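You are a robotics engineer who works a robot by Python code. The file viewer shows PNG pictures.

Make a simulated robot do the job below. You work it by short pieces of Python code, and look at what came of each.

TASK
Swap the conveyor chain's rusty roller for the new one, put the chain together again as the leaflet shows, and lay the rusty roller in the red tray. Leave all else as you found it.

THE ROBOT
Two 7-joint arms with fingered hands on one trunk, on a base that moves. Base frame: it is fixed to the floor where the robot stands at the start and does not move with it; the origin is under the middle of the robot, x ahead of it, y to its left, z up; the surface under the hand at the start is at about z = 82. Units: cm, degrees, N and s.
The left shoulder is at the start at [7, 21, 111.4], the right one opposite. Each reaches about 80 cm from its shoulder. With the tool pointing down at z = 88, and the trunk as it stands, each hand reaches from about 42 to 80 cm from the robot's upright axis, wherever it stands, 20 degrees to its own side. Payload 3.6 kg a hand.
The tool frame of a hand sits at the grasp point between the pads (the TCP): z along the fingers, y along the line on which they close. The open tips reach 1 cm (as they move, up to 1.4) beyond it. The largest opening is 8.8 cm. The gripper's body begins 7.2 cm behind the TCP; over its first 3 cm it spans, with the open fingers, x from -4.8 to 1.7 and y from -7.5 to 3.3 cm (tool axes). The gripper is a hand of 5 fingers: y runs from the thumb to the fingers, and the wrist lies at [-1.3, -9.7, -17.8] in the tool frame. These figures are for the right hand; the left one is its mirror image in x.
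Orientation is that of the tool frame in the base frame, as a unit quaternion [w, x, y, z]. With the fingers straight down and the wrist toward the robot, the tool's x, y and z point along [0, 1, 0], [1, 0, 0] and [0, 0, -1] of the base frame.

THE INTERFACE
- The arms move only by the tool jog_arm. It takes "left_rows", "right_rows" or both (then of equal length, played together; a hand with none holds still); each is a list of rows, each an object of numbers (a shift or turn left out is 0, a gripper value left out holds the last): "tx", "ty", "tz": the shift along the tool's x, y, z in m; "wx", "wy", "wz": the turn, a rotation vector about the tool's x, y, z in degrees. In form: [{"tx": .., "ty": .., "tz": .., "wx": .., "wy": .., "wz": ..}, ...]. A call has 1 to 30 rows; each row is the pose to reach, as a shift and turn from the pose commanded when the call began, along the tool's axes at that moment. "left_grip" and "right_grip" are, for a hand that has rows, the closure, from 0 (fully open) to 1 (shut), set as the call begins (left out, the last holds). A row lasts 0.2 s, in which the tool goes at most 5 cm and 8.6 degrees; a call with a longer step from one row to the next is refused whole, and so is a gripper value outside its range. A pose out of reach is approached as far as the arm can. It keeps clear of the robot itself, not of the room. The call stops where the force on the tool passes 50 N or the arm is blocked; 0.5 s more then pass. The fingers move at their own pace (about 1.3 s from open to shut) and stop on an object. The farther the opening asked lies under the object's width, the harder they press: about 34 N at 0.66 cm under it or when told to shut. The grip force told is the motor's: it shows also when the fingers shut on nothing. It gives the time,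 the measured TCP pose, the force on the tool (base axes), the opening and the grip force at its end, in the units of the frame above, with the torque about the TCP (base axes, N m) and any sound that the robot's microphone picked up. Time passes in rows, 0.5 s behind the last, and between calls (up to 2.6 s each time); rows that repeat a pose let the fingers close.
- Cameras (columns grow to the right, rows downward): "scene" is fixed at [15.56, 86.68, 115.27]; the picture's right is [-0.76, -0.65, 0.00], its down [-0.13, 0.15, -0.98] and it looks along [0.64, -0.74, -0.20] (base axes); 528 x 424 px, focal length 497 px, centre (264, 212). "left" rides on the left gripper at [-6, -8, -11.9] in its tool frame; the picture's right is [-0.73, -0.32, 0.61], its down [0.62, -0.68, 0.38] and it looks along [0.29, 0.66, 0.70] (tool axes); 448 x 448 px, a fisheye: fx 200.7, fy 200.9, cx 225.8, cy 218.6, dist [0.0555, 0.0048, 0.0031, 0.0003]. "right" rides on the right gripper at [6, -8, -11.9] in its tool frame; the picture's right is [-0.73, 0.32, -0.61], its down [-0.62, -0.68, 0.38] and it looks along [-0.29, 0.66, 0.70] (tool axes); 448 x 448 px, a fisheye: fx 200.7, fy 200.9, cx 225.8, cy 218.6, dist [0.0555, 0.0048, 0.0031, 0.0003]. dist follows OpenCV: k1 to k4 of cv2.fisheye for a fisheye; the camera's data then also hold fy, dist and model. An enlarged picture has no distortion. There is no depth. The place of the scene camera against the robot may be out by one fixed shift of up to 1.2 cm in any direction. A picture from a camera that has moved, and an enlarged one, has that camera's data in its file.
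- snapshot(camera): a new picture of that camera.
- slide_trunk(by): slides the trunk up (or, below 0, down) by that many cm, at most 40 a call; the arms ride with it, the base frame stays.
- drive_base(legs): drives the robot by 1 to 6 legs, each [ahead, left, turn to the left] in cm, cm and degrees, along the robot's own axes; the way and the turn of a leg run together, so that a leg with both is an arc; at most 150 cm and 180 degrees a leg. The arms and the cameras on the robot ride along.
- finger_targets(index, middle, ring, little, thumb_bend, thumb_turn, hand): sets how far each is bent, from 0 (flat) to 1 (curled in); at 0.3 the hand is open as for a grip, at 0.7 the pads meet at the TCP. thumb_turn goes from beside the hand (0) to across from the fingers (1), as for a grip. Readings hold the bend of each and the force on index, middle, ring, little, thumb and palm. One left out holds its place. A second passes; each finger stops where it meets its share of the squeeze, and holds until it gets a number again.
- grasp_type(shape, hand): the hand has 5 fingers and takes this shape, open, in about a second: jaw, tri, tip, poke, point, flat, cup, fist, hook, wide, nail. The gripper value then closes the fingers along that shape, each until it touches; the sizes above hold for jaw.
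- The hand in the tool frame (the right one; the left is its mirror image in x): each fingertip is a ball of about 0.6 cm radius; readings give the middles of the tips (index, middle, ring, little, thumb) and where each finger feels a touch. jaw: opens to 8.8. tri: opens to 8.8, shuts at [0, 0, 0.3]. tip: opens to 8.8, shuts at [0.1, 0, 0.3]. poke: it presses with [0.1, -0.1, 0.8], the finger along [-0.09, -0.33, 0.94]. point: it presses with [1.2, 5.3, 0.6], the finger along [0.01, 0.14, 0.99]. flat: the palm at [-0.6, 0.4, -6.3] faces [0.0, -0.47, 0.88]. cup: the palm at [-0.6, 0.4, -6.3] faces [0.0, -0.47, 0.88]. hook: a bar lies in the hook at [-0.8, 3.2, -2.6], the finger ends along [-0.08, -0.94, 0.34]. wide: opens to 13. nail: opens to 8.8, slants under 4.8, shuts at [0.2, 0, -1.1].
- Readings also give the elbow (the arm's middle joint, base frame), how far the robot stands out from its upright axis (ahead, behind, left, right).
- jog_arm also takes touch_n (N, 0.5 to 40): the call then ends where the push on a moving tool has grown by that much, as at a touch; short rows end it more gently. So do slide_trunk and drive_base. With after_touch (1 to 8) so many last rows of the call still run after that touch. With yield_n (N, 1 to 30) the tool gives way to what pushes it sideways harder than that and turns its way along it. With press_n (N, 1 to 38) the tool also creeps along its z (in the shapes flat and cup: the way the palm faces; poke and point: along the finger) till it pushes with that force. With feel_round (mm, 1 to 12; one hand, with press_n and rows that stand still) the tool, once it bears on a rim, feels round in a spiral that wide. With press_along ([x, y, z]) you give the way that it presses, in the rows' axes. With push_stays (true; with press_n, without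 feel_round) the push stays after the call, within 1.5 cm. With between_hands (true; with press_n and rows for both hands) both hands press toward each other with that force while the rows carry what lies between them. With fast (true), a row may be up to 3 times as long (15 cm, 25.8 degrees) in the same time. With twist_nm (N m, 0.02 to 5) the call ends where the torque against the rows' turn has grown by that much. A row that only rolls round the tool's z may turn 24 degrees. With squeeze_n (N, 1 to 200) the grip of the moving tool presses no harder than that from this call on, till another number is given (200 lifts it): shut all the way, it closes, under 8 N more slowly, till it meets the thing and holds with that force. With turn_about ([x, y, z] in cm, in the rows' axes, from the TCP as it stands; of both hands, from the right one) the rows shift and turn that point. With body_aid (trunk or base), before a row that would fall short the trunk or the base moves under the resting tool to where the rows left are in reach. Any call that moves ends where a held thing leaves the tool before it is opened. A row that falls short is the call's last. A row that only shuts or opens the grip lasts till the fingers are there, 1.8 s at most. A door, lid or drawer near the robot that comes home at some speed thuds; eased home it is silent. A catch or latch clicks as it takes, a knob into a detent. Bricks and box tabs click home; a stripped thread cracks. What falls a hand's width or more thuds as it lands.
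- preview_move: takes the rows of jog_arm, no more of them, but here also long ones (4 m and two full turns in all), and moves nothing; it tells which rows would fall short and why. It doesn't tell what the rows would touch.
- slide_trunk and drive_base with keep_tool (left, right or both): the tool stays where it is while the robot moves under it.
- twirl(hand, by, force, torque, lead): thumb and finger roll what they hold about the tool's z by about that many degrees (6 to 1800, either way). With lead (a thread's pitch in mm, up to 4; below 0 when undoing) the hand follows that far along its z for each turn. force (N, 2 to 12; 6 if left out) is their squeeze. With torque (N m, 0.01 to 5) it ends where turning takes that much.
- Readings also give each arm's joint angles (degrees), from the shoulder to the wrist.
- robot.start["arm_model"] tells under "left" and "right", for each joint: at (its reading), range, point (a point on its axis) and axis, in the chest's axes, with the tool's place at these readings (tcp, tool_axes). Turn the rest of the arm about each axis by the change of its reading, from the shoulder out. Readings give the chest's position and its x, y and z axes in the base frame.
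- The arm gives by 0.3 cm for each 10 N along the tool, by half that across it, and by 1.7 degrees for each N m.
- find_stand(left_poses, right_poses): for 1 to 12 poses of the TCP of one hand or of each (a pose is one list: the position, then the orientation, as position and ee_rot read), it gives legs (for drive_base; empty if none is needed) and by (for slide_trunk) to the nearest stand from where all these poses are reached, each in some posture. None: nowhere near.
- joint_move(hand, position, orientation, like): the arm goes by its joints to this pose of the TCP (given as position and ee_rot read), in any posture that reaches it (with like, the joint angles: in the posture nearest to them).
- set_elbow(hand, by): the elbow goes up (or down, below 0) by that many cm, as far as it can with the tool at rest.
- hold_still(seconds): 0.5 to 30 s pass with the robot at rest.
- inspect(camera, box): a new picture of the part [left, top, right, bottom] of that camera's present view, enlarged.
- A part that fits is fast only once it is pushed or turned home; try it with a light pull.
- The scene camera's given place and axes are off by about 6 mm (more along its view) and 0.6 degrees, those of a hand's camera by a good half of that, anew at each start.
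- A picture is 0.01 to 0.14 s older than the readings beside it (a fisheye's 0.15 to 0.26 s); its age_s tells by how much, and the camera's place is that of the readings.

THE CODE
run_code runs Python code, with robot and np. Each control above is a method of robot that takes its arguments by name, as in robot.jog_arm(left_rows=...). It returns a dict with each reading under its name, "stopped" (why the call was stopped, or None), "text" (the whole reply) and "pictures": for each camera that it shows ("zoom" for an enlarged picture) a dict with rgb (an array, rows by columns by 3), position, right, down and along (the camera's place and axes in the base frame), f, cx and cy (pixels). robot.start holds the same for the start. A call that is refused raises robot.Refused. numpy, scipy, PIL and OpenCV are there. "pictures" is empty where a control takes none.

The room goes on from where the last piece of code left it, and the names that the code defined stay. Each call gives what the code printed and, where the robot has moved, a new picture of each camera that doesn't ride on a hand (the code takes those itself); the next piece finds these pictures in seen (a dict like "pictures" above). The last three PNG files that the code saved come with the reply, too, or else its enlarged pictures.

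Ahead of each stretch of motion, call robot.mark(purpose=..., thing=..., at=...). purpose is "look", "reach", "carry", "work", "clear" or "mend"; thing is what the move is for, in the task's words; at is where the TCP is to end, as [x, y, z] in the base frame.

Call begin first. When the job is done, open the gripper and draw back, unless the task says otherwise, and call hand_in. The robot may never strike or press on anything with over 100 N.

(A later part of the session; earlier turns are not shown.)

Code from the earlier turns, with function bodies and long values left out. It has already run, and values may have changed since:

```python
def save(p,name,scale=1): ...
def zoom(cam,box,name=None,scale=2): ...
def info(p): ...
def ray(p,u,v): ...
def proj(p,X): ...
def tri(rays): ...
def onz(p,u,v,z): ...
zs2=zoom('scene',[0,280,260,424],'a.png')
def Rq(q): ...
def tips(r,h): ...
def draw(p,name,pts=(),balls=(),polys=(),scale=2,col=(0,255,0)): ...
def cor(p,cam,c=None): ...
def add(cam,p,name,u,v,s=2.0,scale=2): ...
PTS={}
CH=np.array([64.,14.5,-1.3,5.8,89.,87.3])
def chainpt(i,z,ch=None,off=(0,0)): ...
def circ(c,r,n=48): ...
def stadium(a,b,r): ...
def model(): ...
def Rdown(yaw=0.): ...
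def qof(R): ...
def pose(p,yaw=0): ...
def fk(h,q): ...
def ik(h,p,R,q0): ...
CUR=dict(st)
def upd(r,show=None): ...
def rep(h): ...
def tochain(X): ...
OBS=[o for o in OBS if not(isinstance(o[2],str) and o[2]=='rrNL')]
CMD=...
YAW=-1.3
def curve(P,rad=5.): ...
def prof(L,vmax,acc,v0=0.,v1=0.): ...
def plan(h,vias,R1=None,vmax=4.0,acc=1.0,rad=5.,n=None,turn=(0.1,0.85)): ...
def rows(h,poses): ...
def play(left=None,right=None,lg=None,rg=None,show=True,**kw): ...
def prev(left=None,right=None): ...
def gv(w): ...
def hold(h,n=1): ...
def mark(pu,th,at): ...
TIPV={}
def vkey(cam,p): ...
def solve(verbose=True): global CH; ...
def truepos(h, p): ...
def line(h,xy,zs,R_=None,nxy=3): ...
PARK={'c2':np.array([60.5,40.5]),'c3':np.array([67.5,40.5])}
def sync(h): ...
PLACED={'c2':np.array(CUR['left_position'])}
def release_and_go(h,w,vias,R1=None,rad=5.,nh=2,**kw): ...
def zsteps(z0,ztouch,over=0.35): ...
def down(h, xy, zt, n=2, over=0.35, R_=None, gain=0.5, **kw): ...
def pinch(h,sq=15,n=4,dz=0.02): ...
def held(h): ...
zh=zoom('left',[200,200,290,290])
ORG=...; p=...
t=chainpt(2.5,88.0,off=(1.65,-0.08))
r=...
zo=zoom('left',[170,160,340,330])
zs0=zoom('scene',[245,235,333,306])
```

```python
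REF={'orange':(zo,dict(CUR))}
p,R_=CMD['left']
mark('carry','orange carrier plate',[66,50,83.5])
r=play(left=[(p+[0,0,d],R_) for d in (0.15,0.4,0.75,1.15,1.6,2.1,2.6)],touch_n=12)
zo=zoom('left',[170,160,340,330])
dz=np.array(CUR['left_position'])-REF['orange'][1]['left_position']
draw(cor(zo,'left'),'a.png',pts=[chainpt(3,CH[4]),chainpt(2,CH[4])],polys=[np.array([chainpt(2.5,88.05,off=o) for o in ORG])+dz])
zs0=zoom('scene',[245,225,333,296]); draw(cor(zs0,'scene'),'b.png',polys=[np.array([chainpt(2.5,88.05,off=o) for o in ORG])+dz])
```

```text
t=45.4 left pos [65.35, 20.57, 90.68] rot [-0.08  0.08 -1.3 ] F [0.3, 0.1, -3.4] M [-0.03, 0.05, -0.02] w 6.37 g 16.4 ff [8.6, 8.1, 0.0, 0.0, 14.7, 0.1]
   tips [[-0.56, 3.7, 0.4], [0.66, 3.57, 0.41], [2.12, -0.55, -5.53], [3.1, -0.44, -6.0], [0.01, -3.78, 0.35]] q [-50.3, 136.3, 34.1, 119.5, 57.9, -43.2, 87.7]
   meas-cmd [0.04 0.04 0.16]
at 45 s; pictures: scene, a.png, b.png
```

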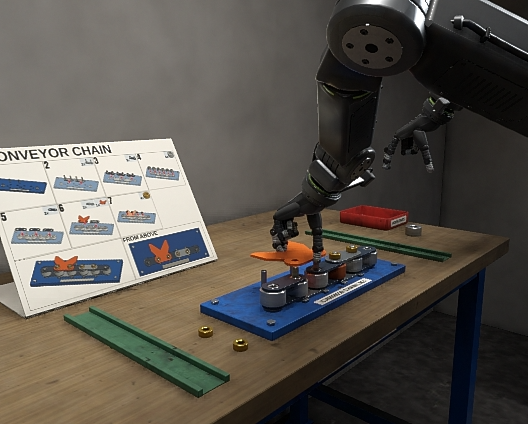

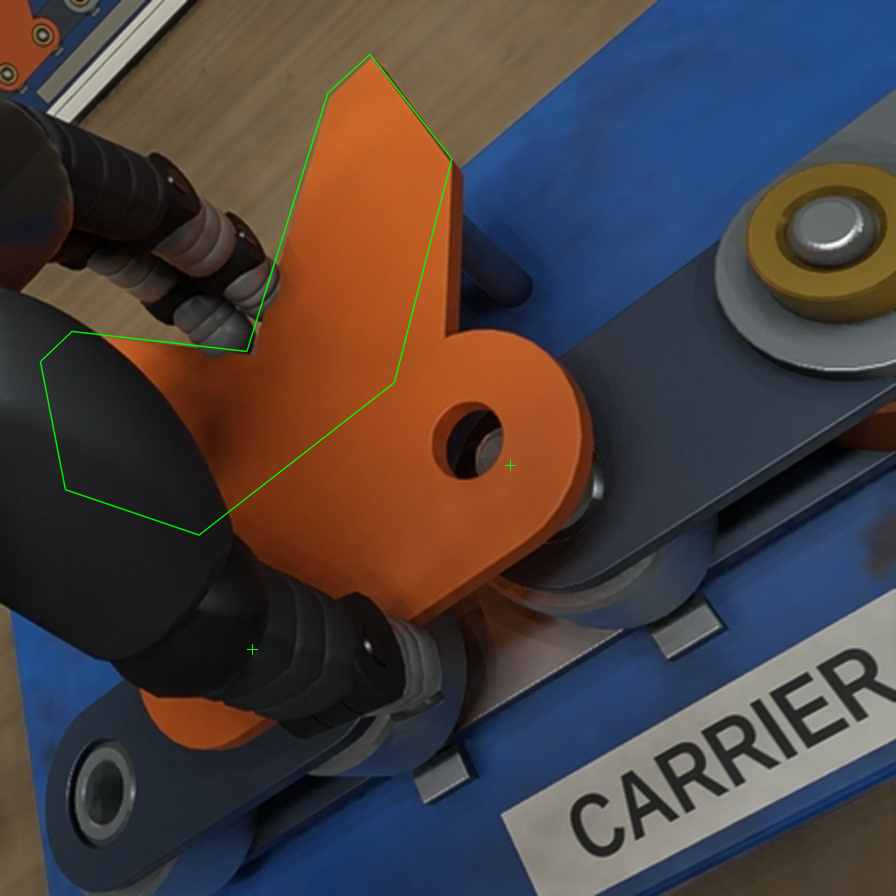

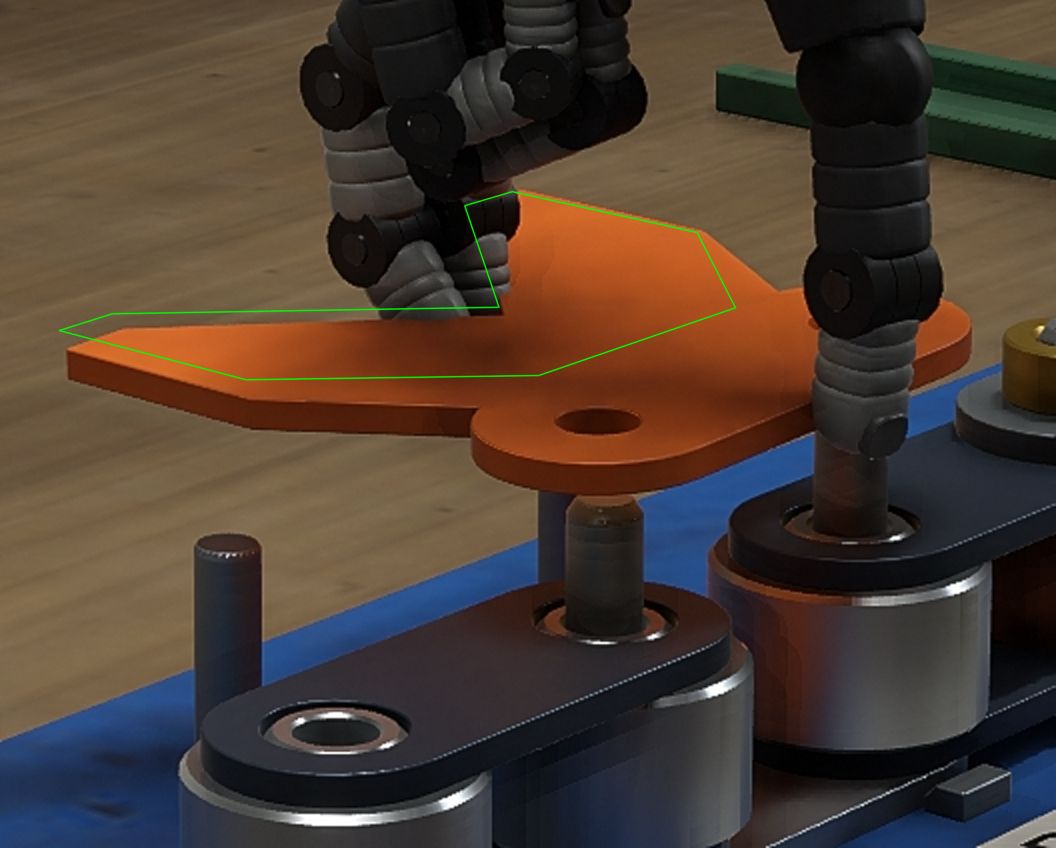

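```python
S=cor(zs2,'scene')
a=(onz(S,806/2,715/2,82.97)+onz(S,932/2,649/2,82.97))/2; b=(onz(S,259/2,407/2,82.97)+onz(S,380/2,369/2,82.97))/2
print(a,b,PTS['lrNLtop'],PTS['lrNRbot'])
ya=(PTS['lrNLtop'][1]+PTS['lrNRbot'][1])/2
t=np.array([65.5,ya+(65.5-56)*np.tan(np.radians(-1.1))]); print(t); PARK['orange']=t
p=CMD['left'][0]
pl=plan('left',[[p[0],p[1],93],[t[0],t[1],92],[t[0],t[1],84.8]],rad=[(2.5,4),(6,5)],vmax=3.5,acc=0.8)
prev(left=pl)
r=play(left=pl)
zo=zoom('left',[170,160,370,360]); 
rail=[np.array([[56,ya+o,82.97],[80,ya+o-24*0.0192,82.97]]) for o in (-2.5,-1.7,1.7,2.5)]
draw(cor(zo,'left'),'a.png',polys=rail)
zs0=zoom('scene',[110,300,220,388]); draw(cor(zs0,'scene'),'b.png',polys=rail)
```

```text
[55.70915148 50.0265716  82.97      ] [88.39197589 49.274142   82.97      ] [55.86853211 52.47991497 82.96787598] [55.77206754 47.42920529 82.08103295]
[65.5        49.77215081]
16 every row is in reach
left fingertips at the last pose, as now bent (base frame): [[69.2, 49.1, 84.6], [69.1, 50.3, 84.6], [65.1, 51.9, 90.5], [65.2, 52.9, 90.9], [61.7, 49.9, 84.7]]
t=49.8 left pos [65.58, 49.81, 84.81] rot [-0.08  0.08 -1.3 ] F [-0.9, 0.3, -2.6] M [0.03, 0.01, -0.03] w 6.41 g 15.2 ff [10.4, 10.7, 0.0, 0.0, 15.0, 0.0]
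   tips [[-0.69, 3.8, 0.43], [0.7, 3.56, 0.31], [2.13, -0.45, -5.45], [3.1, -0.44, -6.0], [0.02, -3.63, 0.31]] q [-47.0, 107.8, 18.1, 87.6, 101.6, -24.1, 5.1]
   meas-cmd [0.08 0.04 0.01]
at 50 s; pictures: scene, a.png, b.png
```

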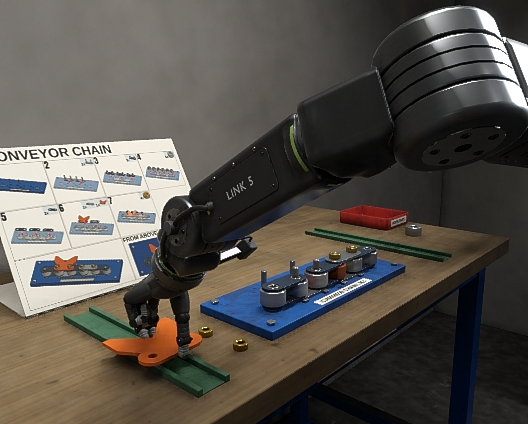

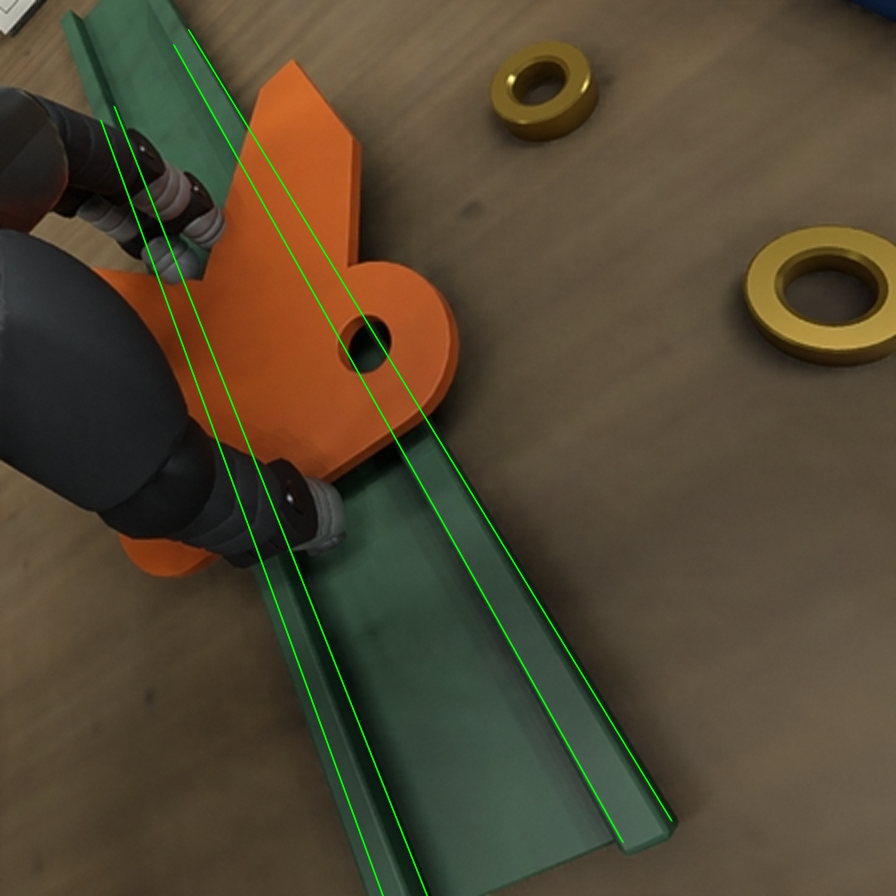

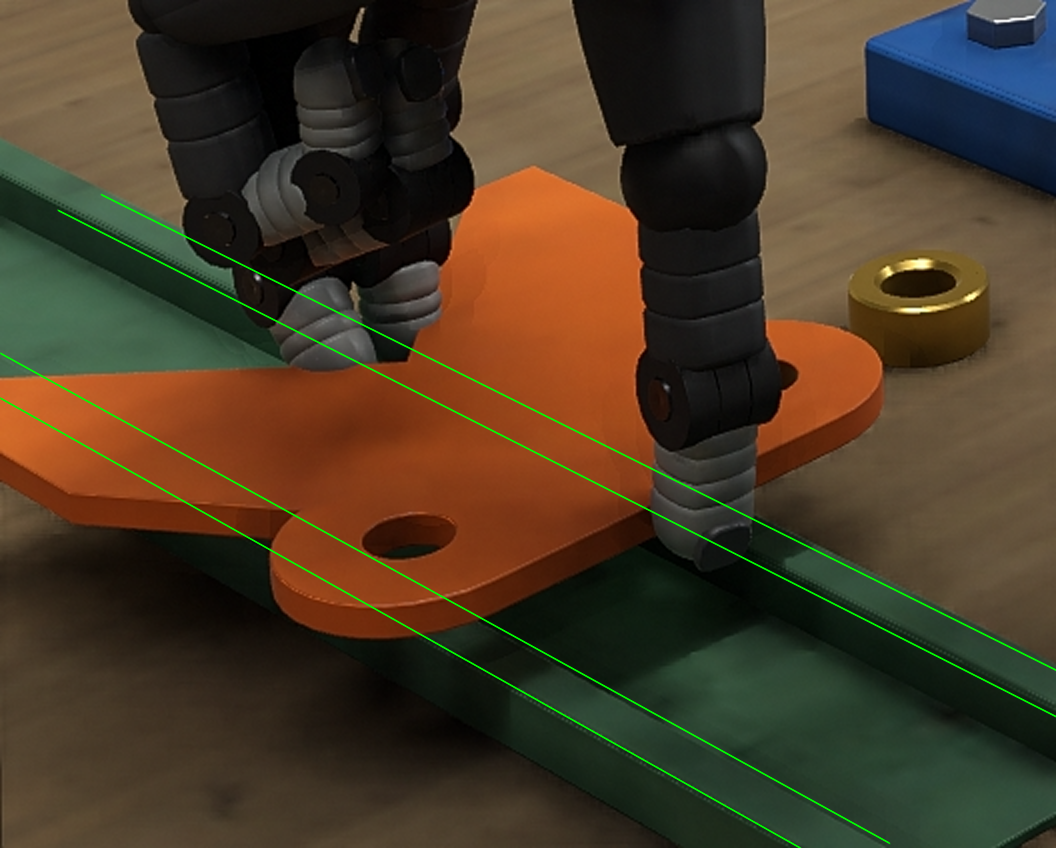

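```python
r=down('left',PARK['orange']+[0,0.05],83.5,n=3,over=0.5,gain=0)
zo=zoom('left',[170,160,340,330]); save(zo,'a.png',2)
zs0=zoom('scene',[100,310,210,398]); save(zs0,'b.png',2)
```

```text
STOPPED: stopped in row 9 (left hand): the force on the tool changed by as much as was asked; the commanded pose now lies on the row's line, as far along as the tool got
  resync left wanted [65.5  49.82 82.93]
t=52.1 left pos [65.51, 49.68, 83.59] rot [ 0.    0.16 -1.21] F [1.2, 0.1, -1.0] M [0.04, 0.02, 0.01] w 6.36 g 15.8 ff [11.1, 10.8, 0.0, 0.0, 14.9, 0.0]
   tips [[-0.74, 3.77, 0.25], [0.68, 3.67, 0.38], [2.13, -0.45, -5.45], [3.1, -0.44, -6.0], [0.1, -3.66, 0.3]] q [-50.1, 108.5, 18.6, 86.9, 102.0, -21.6, 5.1]
   meas-cmd [ 0.01 -0.14  0.  ]
at 52 s; pictures: scene, a.png, b.png
```

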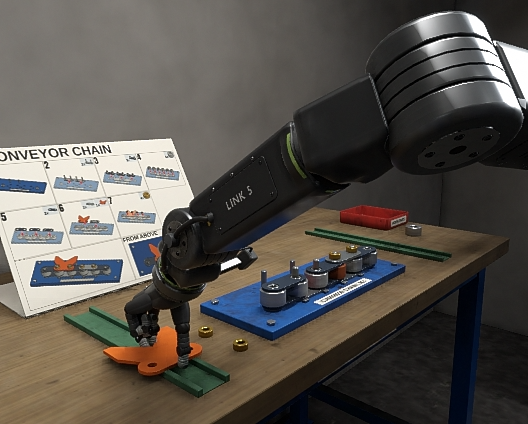

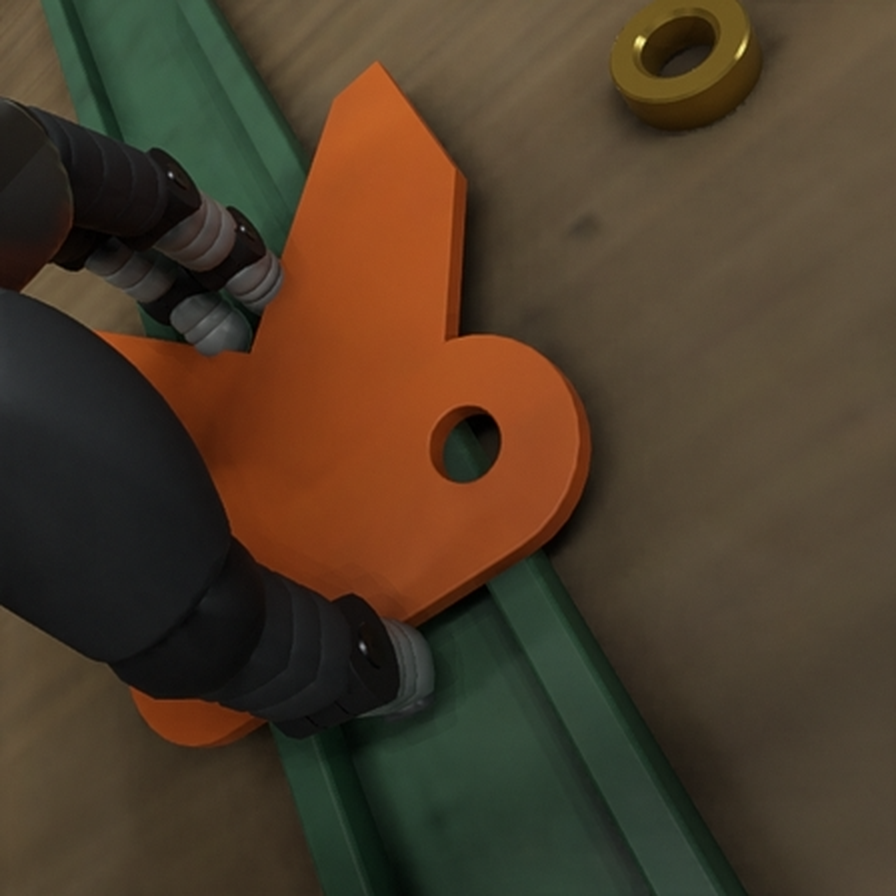

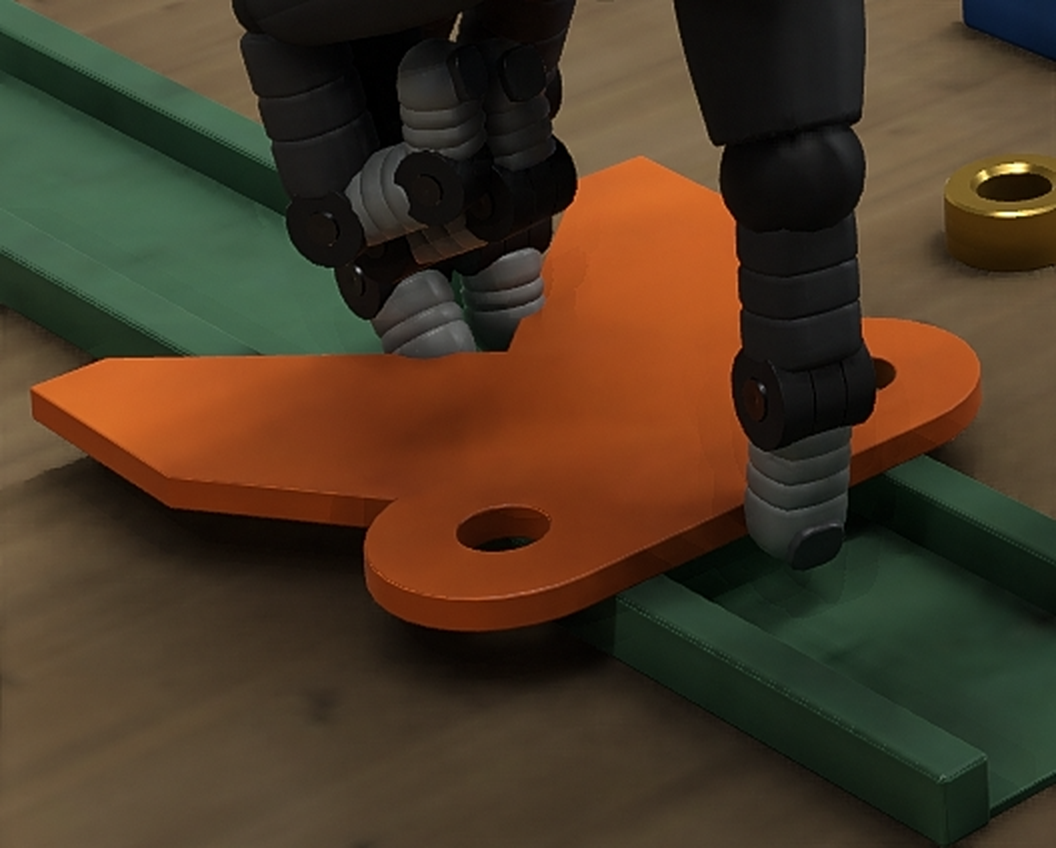

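```python
PLACED['orange']=np.array(CUR['left_position'])
p,R_=CMD['left']
mark('clear','orange carrier plate',[p[0],p[1],87])
r=play(left=[(p,R_)]*3+[(p+[0,0,d],R_) for d in (0.6,1.8,3.2)],lg=0,show=False)
t=chainpt(5,91.2,off=(-0.05,0))
pr=plan('right',[[t[0],t[1],97],t],Rdown(YAW),rad=[(8,5)])
pl=plan('left',[[p[0],p[1]-1,94],[61,36,96]],rad=[(5,5)],n=len(pr))
prev(left=pl,right=pr)
mark('reach','brass collar of the chain',chainpt(5,89.05))
r=play(left=pl,right=pr,rg=gv(3.6),lg=gv(5.2))
zh=zoom('right',[148,190,248,290]); draw(cor(zh,'right'),'a.png',pts=[chainpt(5,CH[4])],balls=[(t_,0.6) for t_ in tips(CUR,'right')[[0,1,4]]],polys=[circ(chainpt(5,89.06),1.09)])
zs_=zoom('scene',[305,205,393,276]); draw(cor(zs_,'scene'),'b.png',pts=[chainpt(5,CH[4])],balls=[(t_,0.6) for t_ in tips(CUR,'right')[[0,1,4]]])
save(robot.snapshot(camera='left')['pictures']['left'],'c.png',2)
```

```text
11 every row is in reach
left fingertips at the last pose, as now bent (base frame): [[66.0, 35.2, 95.8], [66.0, 36.6, 95.7], [60.4, 38.1, 100.6], [60.4, 39.0, 101.2], [56.0, 36.1, 95.9]]
right fingertips at the last pose, as now bent (base frame): [[68.2, 6.7, 91.1], [68.3, 5.3, 91.0], [62.7, 4.1, 95.9], [62.5, 3.1, 96.5], [58.3, 6.3, 91.2]]
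t=62.3 left pos [61.06, 35.99, 96.01] rot [ 0.    0.16 -1.3 ] F [0.0, 1.1, 0.6] M [-0.02, 0.03, 0.01] w 5.29 g 0.0 ff [0.0, 0.1, 0.0, 0.1, 0.1, 0.0]
   tips [[-0.68, 3.24, 0.3], [0.68, 3.24, 0.39], [2.07, -0.53, -4.57], [2.99, -0.66, -5.2], [0.04, -3.27, 0.21]] q [-15.2, 106.3, 10.5, 120.1, 76.1, -47.8, 43.2]
   meas-cmd [ 0.06 -0.01  0.01]
t=62.3 right pos [63.45, 6.26, 91.26] rot [-0.08 -0.08 -1.3 ] F [-0.1, 0.3, 0.4] M [0.02, 0.0, 0.0] w 3.63 g 0.1 ff [0.0, 0.1, 0.0, 0.0, 0.0, 0.0]
   tips [[0.74, 2.42, 0.32], [-0.74, 2.39, 0.28], [-2.06, -0.62, -4.57], [-3.11, -0.79, -5.21], [0.01, -2.5, 0.24]] q [111.6, 5.1, -116.7, 102.3, 67.2, -67.9, 106.6]
   meas-cmd [0.16 0.07 0.06]
at 62 s; pictures: scene, a.png, b.png, c.png
```

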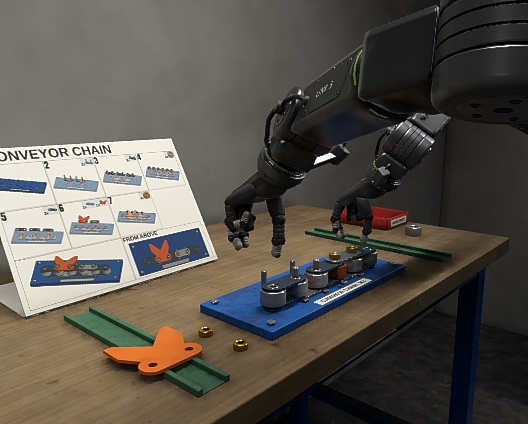

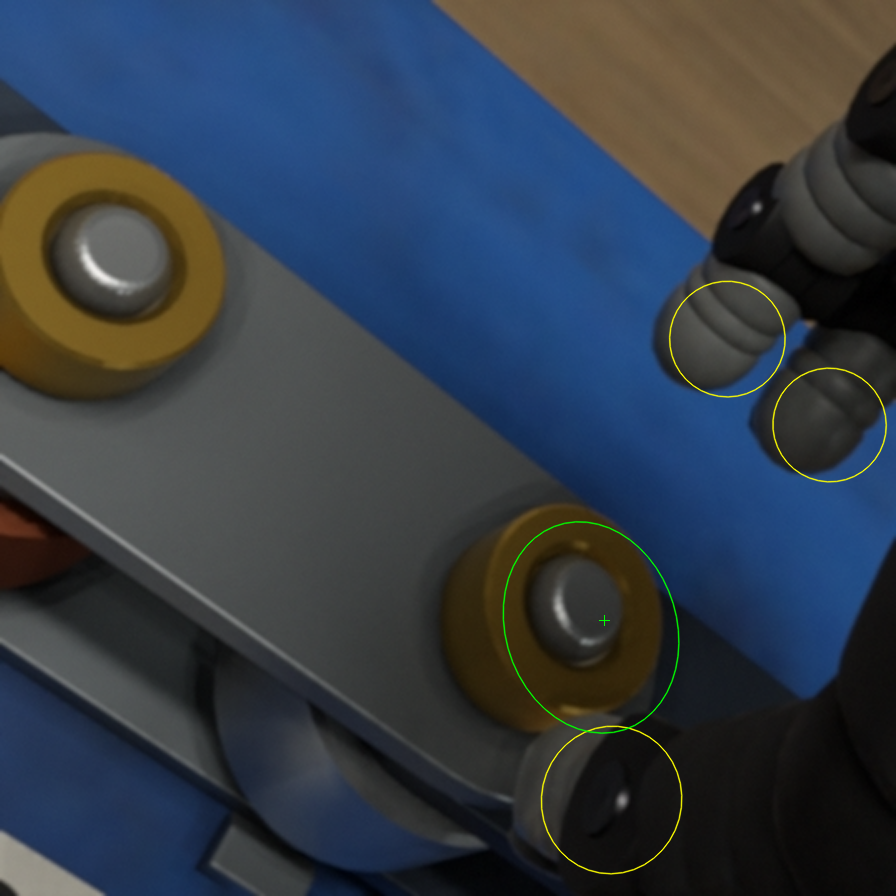

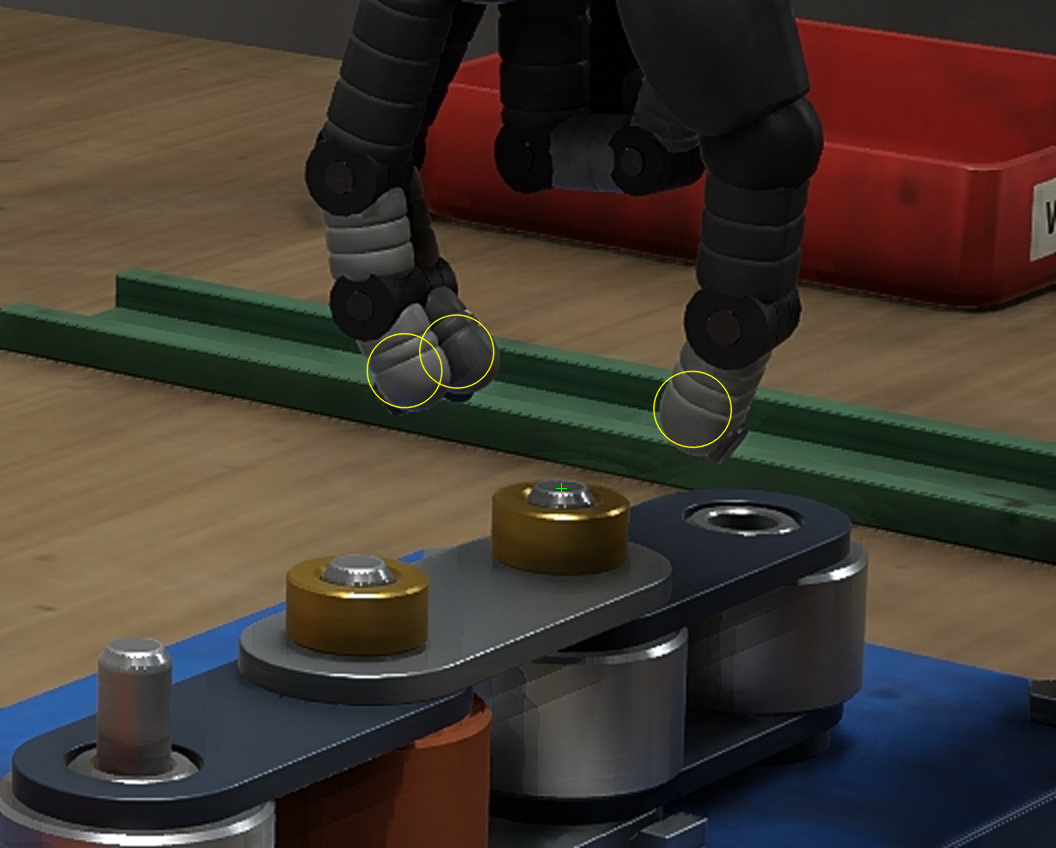

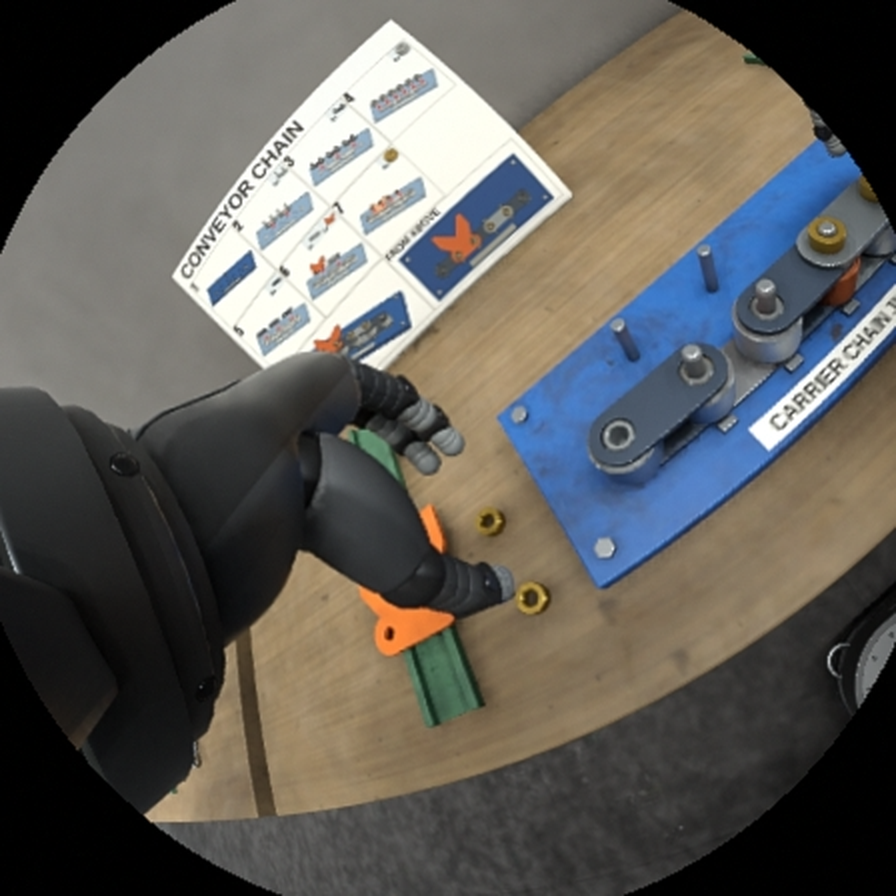

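```python
T=tips(CUR,'right')
add('right',zh,T[0],709,335,6); add('right',zh,T[1],810,419,6)
add('right',zh,'p5',589,603,3); add('right',zh,'p4',120,250,3)
for t_,q in zip(T[[0,1,4]],[(406,375),(461,358),(698,414)]):
    TIPV[len(OBS)]=vkey('right',zh); add('scene',zs_,t_,*q,5)
add('scene',zs_,'p5',561,487,2); add('scene',zs_,'p4',358,562,2); add('scene',zs_,'p3',134,645,2); add('scene',zs_,'b6',744,518,2)
solve()
tp=truepos('right',zh); print(tp,CMD['right'][0])
CMD['right'][0]=0.75*tp+0.25*CMD['right'][0]
g=chainpt(5,0,off=(0,0))
r=play(right=line('right',g,[90.8,90.3,89.85,89.5,89.28,89.15,89.06]),touch_n=2)
zh=zoom('right',[158,200,248,290]); draw(cor(zh,'right'),'a.png',pts=[chainpt(5,CH[4])],balls=[(t_,0.6) for t_ in tips(CUR,'right')[[0,1,4]]],polys=[circ(chainpt(5,89.06),1.09)])
zs_=zoom('scene',[315,215,385,271]); draw(cor(zs_,'scene'),'b.png',balls=[(t_,0.6) for t_ in tips(CUR,'right')[[0,1,4]]])
```

```text
left [ 0.15  0.08 -0.07  0.1  -0.22  0.05]
right [-0.28 -0.03 -0.48 -0.06 -0.25 -0.21]
scene [-0.38  0.19 -0.2  -0.01 -0.01  0.17]
CH [63.543 14.876 -1.205  5.79  89.292 87.555]
left [ 36.92  23.88 112.48] [-0.03  0.01  0.07  0.01 -0.02 -0.02]
left [ 50.21  23.96 112.66] [-0.02 -0.01 -0.04  0.01  0.02  0.01]
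left [ 55.67  17.74 103.97] [ 0.02 -0.01  0.02  0.   -0.02  0.01]
right [ 41.08  -8.82 114.65] [ 0.02  0.06  0.04  0.01 -0.03  0.03]
right [ 54.45  -8.72 114.67] [-0.04  0.    0.   -0.01  0.03 -0.01]
right [ 55.51  12.45 103.18] [-0.01 -0.12 -0.05 -0.02  0.01 -0.02]
rms 0.56
out left [66.15238982 23.97877325 91.5       ] [ 3.7 -0.2]
sd CH [0.053 0.049 0.129 0.015 0.053 0.062]
[63.44335274  6.14115403 91.2067701 ] [63.2924184   6.19032765 91.2       ]
t=64.1 right pos [63.3, 6.29, 89.11] rot [ 0.   0.  -1.3] F [-0.5, -0.9, -0.6] M [0.03, -0.01, 0.03] w 3.63 g 0.0 ff [0.0, 0.0, 0.0, 0.1, 0.1, 0.0]
   tips [[0.74, 2.42, 0.32], [-0.74, 2.39, 0.28], [-2.06, -0.62, -4.57], [-3.11, -0.79, -5.21], [0.01, -2.5, 0.24]] q [109.1, 4.5, -118.1, 101.8, 64.4, -67.4, 108.3]
   meas-cmd [-0.06  0.1   0.05]
at 64 s; pictures: scene, a.png, b.png
```

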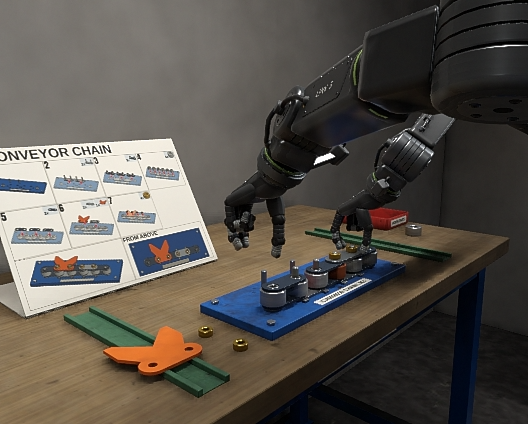

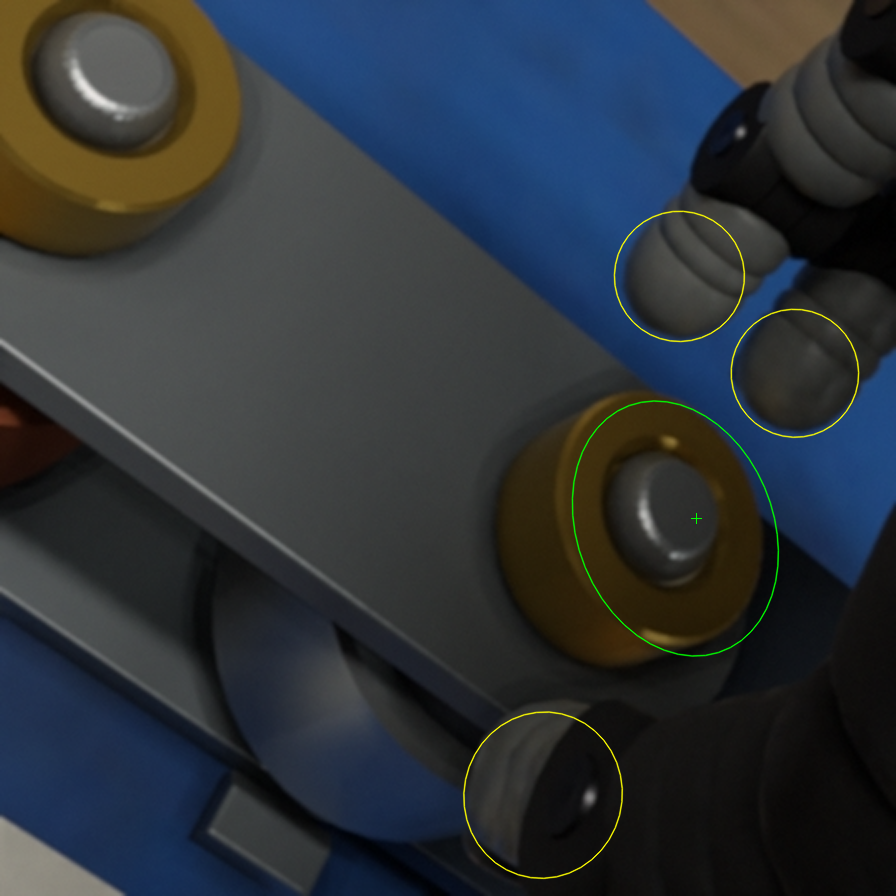

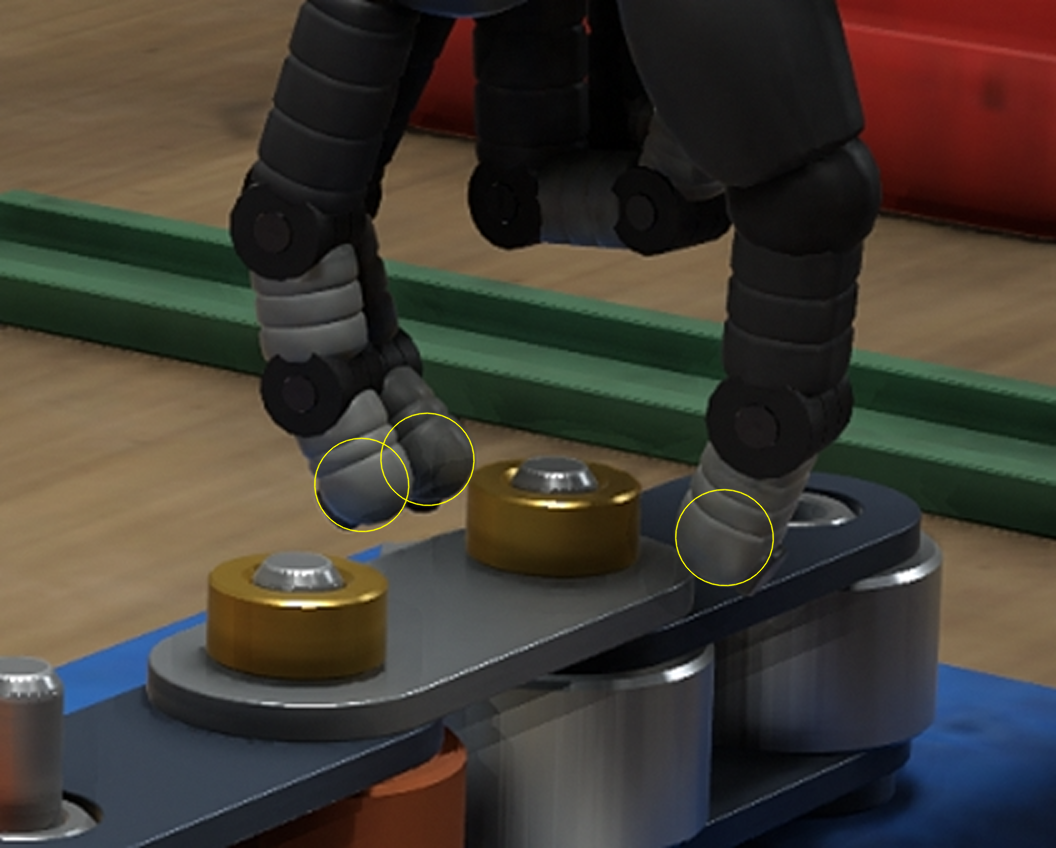

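```python
PARK['c5']=np.array([60.0,-11.0]); PARK['c4']=np.array([67.0,-11.0])
r=pinch('right',15,dz=-0.02)
zh=zoom('right',[158,200,248,290]); save(zh,'a.png',2); REF['c5']=(zh,dict(CUR))
if held('right'):
    p,R_=CMD['right']; t=PARK['c5']
    mark('carry','brass collar of the chain',[*t,83.0])
    r=play(right=[(p+[0,0,d],R_) for d in (0.15,0.45,0.9,1.45)],touch_n=15)
    zs_=zoom('scene',[315,215,385,271]); save(zs_,'b.png',2)
    if not r['stopped'] and held('right'):
        r=play(right=plan('right',[[p[0],p[1],93.5],[t[0],t[1],92.5],[t[0],t[1],83.9]],rad=[(3,4),(6,6)]))
        r=down('right',t,83.0,gain=0)
        zh=zoom('right',[158,200,248,290]); save(zh,'c.png',2)
```

```text
t=66.3 right pos [63.29, 6.26, 89.11] rot [ 0.08 -0.24 -1.3 ] F [-0.7, -0.3, 0.1] M [-0.02, 0.05, 0.02] w 1.4 g 10.9 ff [5.3, 4.2, 0.0, 0.0, 9.5, 0.1]
   tips [[0.83, 1.23, 0.32], [-0.86, 1.16, 0.24], [-2.13, -0.59, -5.33], [-3.08, -0.66, -5.76], [-0.11, -1.39, 0.27]] q [109.1, 4.6, -118.1, 102.0, 64.3, -67.4, 108.3]
   meas-cmd [-0.07  0.07  0.07]
STOPPED: stopped in row 4 (right hand): the held thing left the tool; the commanded pose is now the measured one
  resync right wanted [63.36  6.19 90.49]
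t=67.9 right pos [63.28, 6.25, 90.53] rot [ 0.08 -0.24 -1.38] F [-0.5, 0.0, 0.4] M [-0.03, -0.02, 0.01] w 0.0 g 1.6 ff [0.0, 0.0, 0.1, 0.0, 0.0, 0.1]
   tips [[0.68, 0.67, 0.45], [-0.82, 0.4, 0.35], [-2.09, -0.59, -4.66], [-3.01, -0.74, -5.16], [-0.02, -0.59, 0.24]] q [110.3, 5.0, -116.8, 102.2, 65.9, -68.2, 107.1]
   meas-cmd [-0.08  0.06  0.  ]
at 68 s; pictures: scene, a.png, b.png
```

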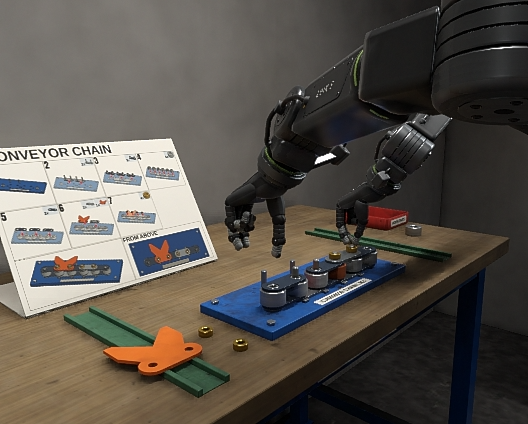

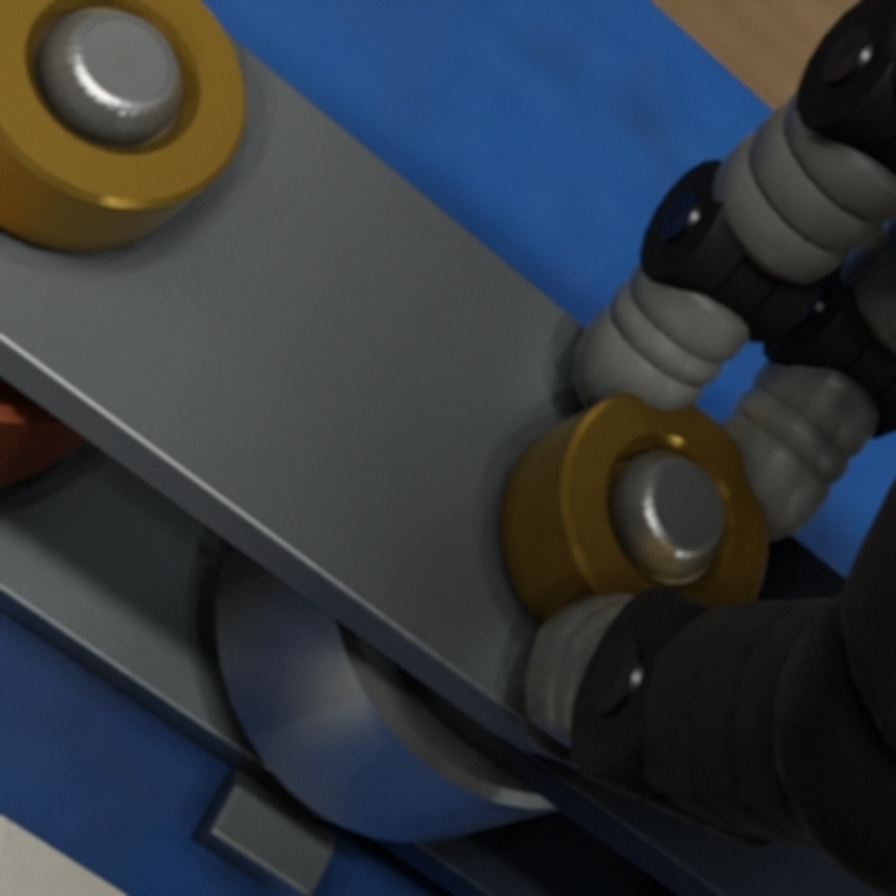

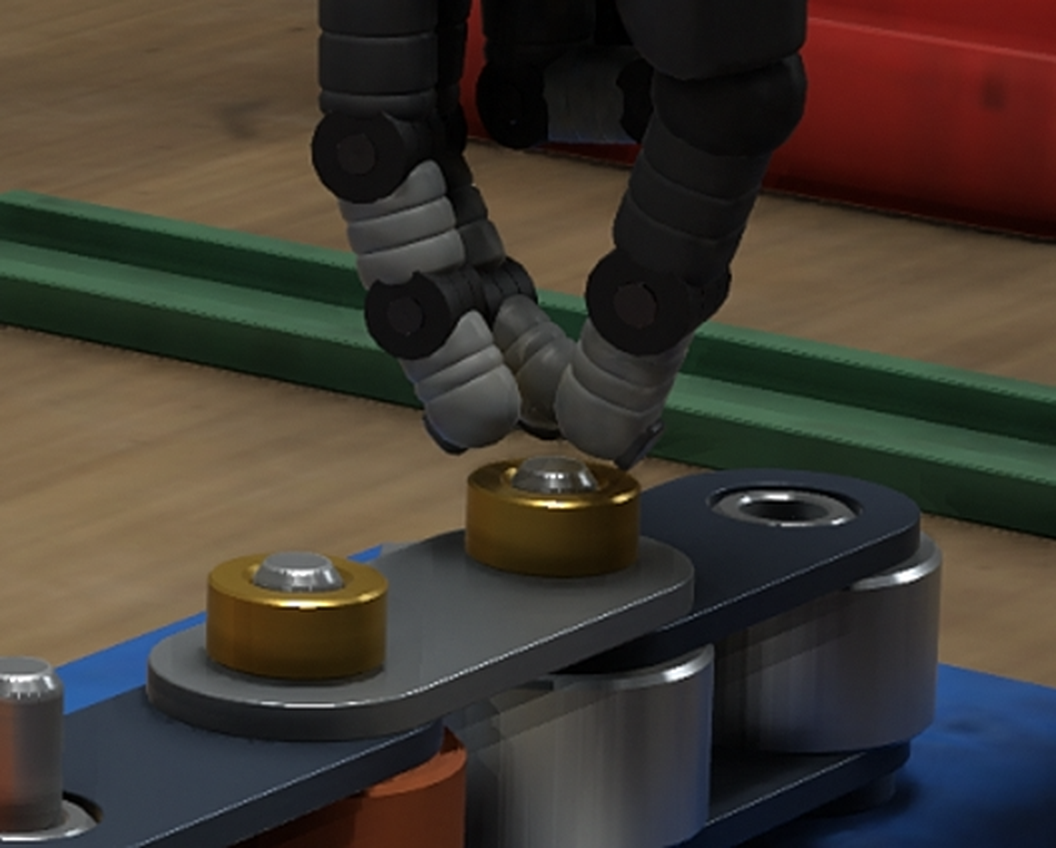

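```python
mark('mend','brass collar of the chain',chainpt(5,89.0))
g=chainpt(5,0,off=(0,0.06)); CMD['right'][1]=Rq(CUR['right_ee_rot'])
r=play(right=line('right',g,[90.53,90.53,90.5,90.2,89.8,89.45,89.2,89.05,88.95],R_=Rdown(YAW)),rg=gv(3.3),touch_n=2)
r=pinch('right',28,n=5,dz=0)
zh=zoom('right',[158,200,248,290]); save(zh,'a.png',2); REF['c5']=(zh,dict(CUR))
zs_=zoom('scene',[315,215,385,271]); save(zs_,'b.png',2)
```

```text
t=70.1 right pos [63.43, 6.36, 88.88] rot [ 0.08 -0.24 -1.38] F [0.6, 0.1, 0.2] M [-0.01, -0.01, 0.0] w 3.35 g 0.0 ff [0.0, 0.0, 0.1, 0.1, 0.0, 0.0]
   tips [[0.8, 2.31, 0.31], [-0.8, 2.24, 0.27], [-2.13, -0.63, -4.58], [-3.01, -0.74, -5.16], [0.0, -2.29, 0.26]] q [108.4, 4.3, -117.7, 101.6, 63.9, -67.9, 108.4]
   meas-cmd [ 0.07  0.11 -0.07]
t=72.0 right pos [63.3, 6.4, 88.82] rot [ 0.   -0.32 -1.3 ] F [0.9, 1.2, 2.9] M [0.02, -0.14, -0.04] w 1.67 g 27.0 ff [12.5, 13.2, 0.0, 0.1, 23.9, 0.0]
   tips [[0.75, 1.71, 0.4], [-0.88, 1.91, 0.31], [-2.12, -0.59, -5.21], [-3.02, -0.74, -5.72], [-0.02, -1.59, 0.21]] q [108.5, 4.3, -117.7, 101.6, 63.7, -67.9, 108.5]
   meas-cmd [-0.06  0.15 -0.13]
at 72 s; pictures: scene, a.png, b.png
```

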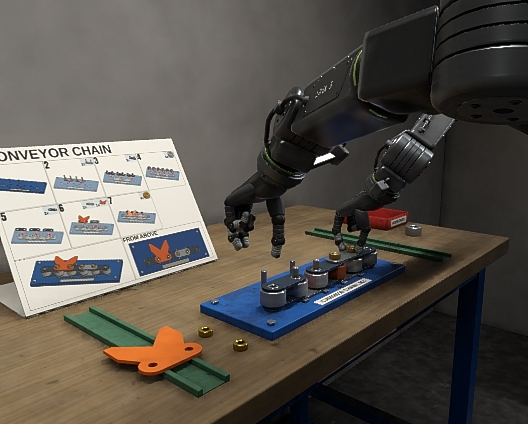

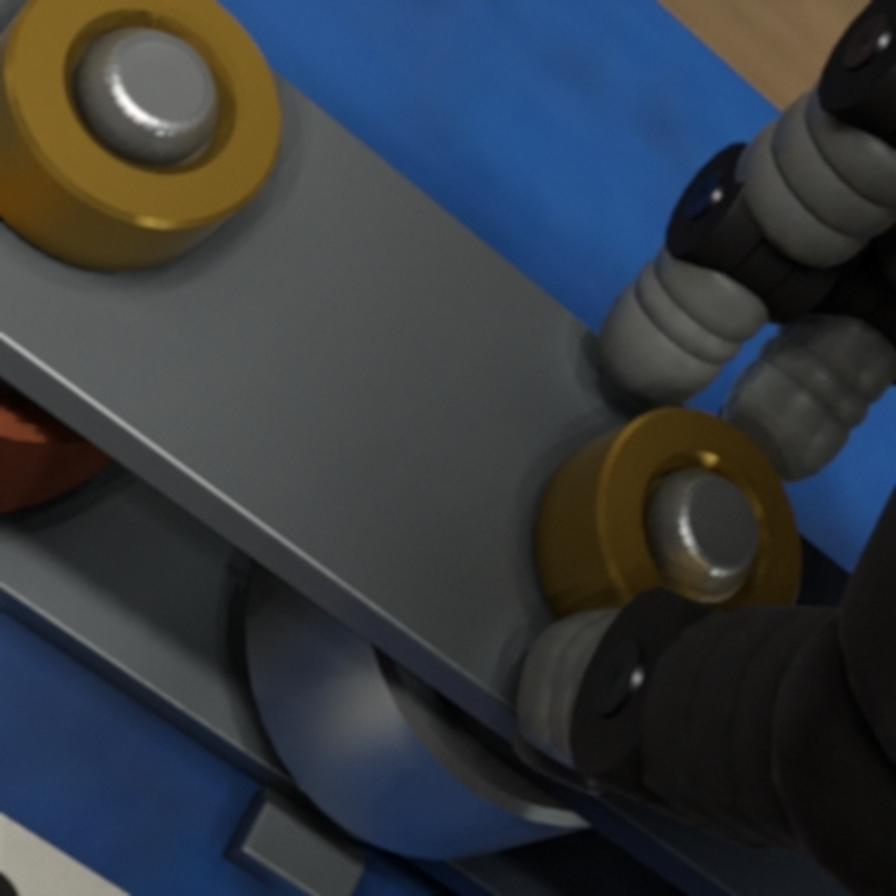

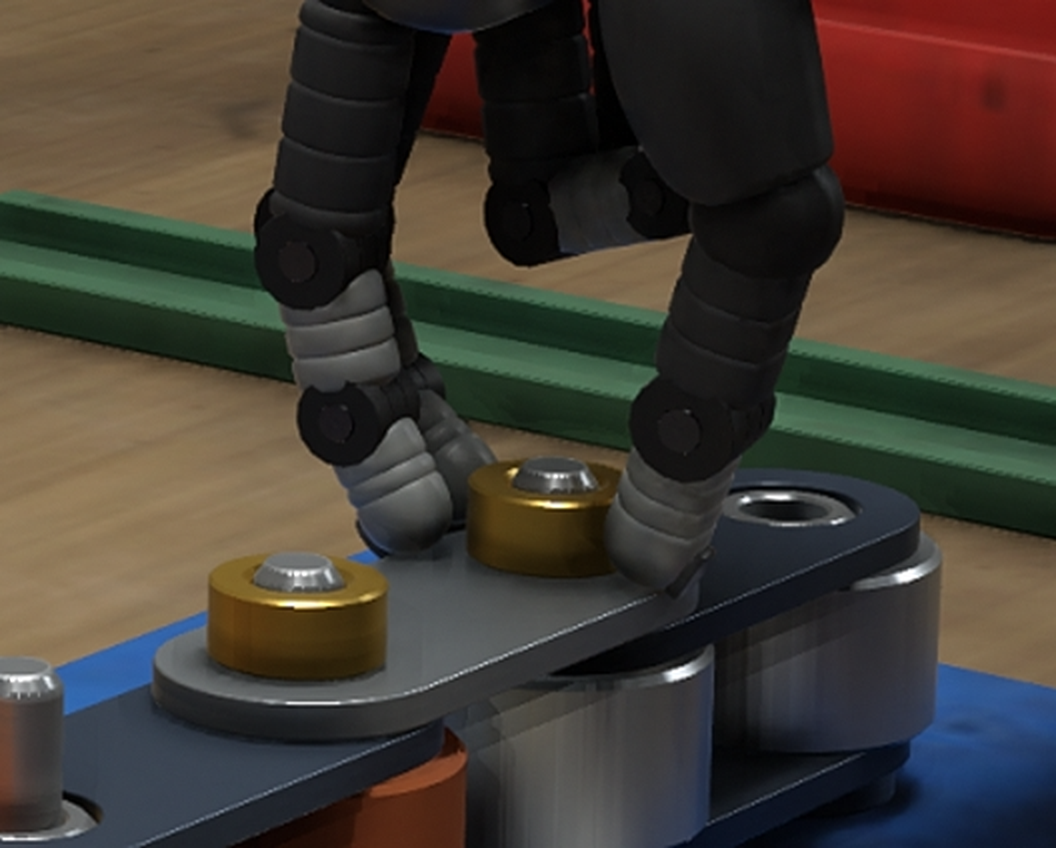

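```python
p,R_=CMD['right']
r=play(right=[(p,R_),(p+[0,-0.05,0.1],R_),(p+[0,-0.1,0.17],R_)],rg=gv(2.9))
zh=zoom('right',[158,200,248,290]); save(zh,'a.png',2)
zs_=zoom('scene',[315,215,385,271]); save(zs_,'b.png',2)
```

```text
t=73.6 right pos [63.33, 6.28, 88.91] rot [ 0.08 -0.24 -1.21] F [0.5, -0.5, 0.1] M [0.01, 0.03, 0.01] w 3.16 g 0.0 ff [0.0, 0.0, 0.0, 0.0, 0.0, 0.0]
   tips [[0.63, 2.15, 0.36], [-0.69, 2.09, 0.26], [-2.06, -0.54, -4.73], [-3.13, -0.69, -5.23], [-0.07, -2.2, 0.2]] q [108.5, 4.5, -117.7, 101.8, 63.9, -67.9, 108.2]
   meas-cmd [-0.03  0.13 -0.21]
at 74 s; pictures: scene, a.png, b.png
```

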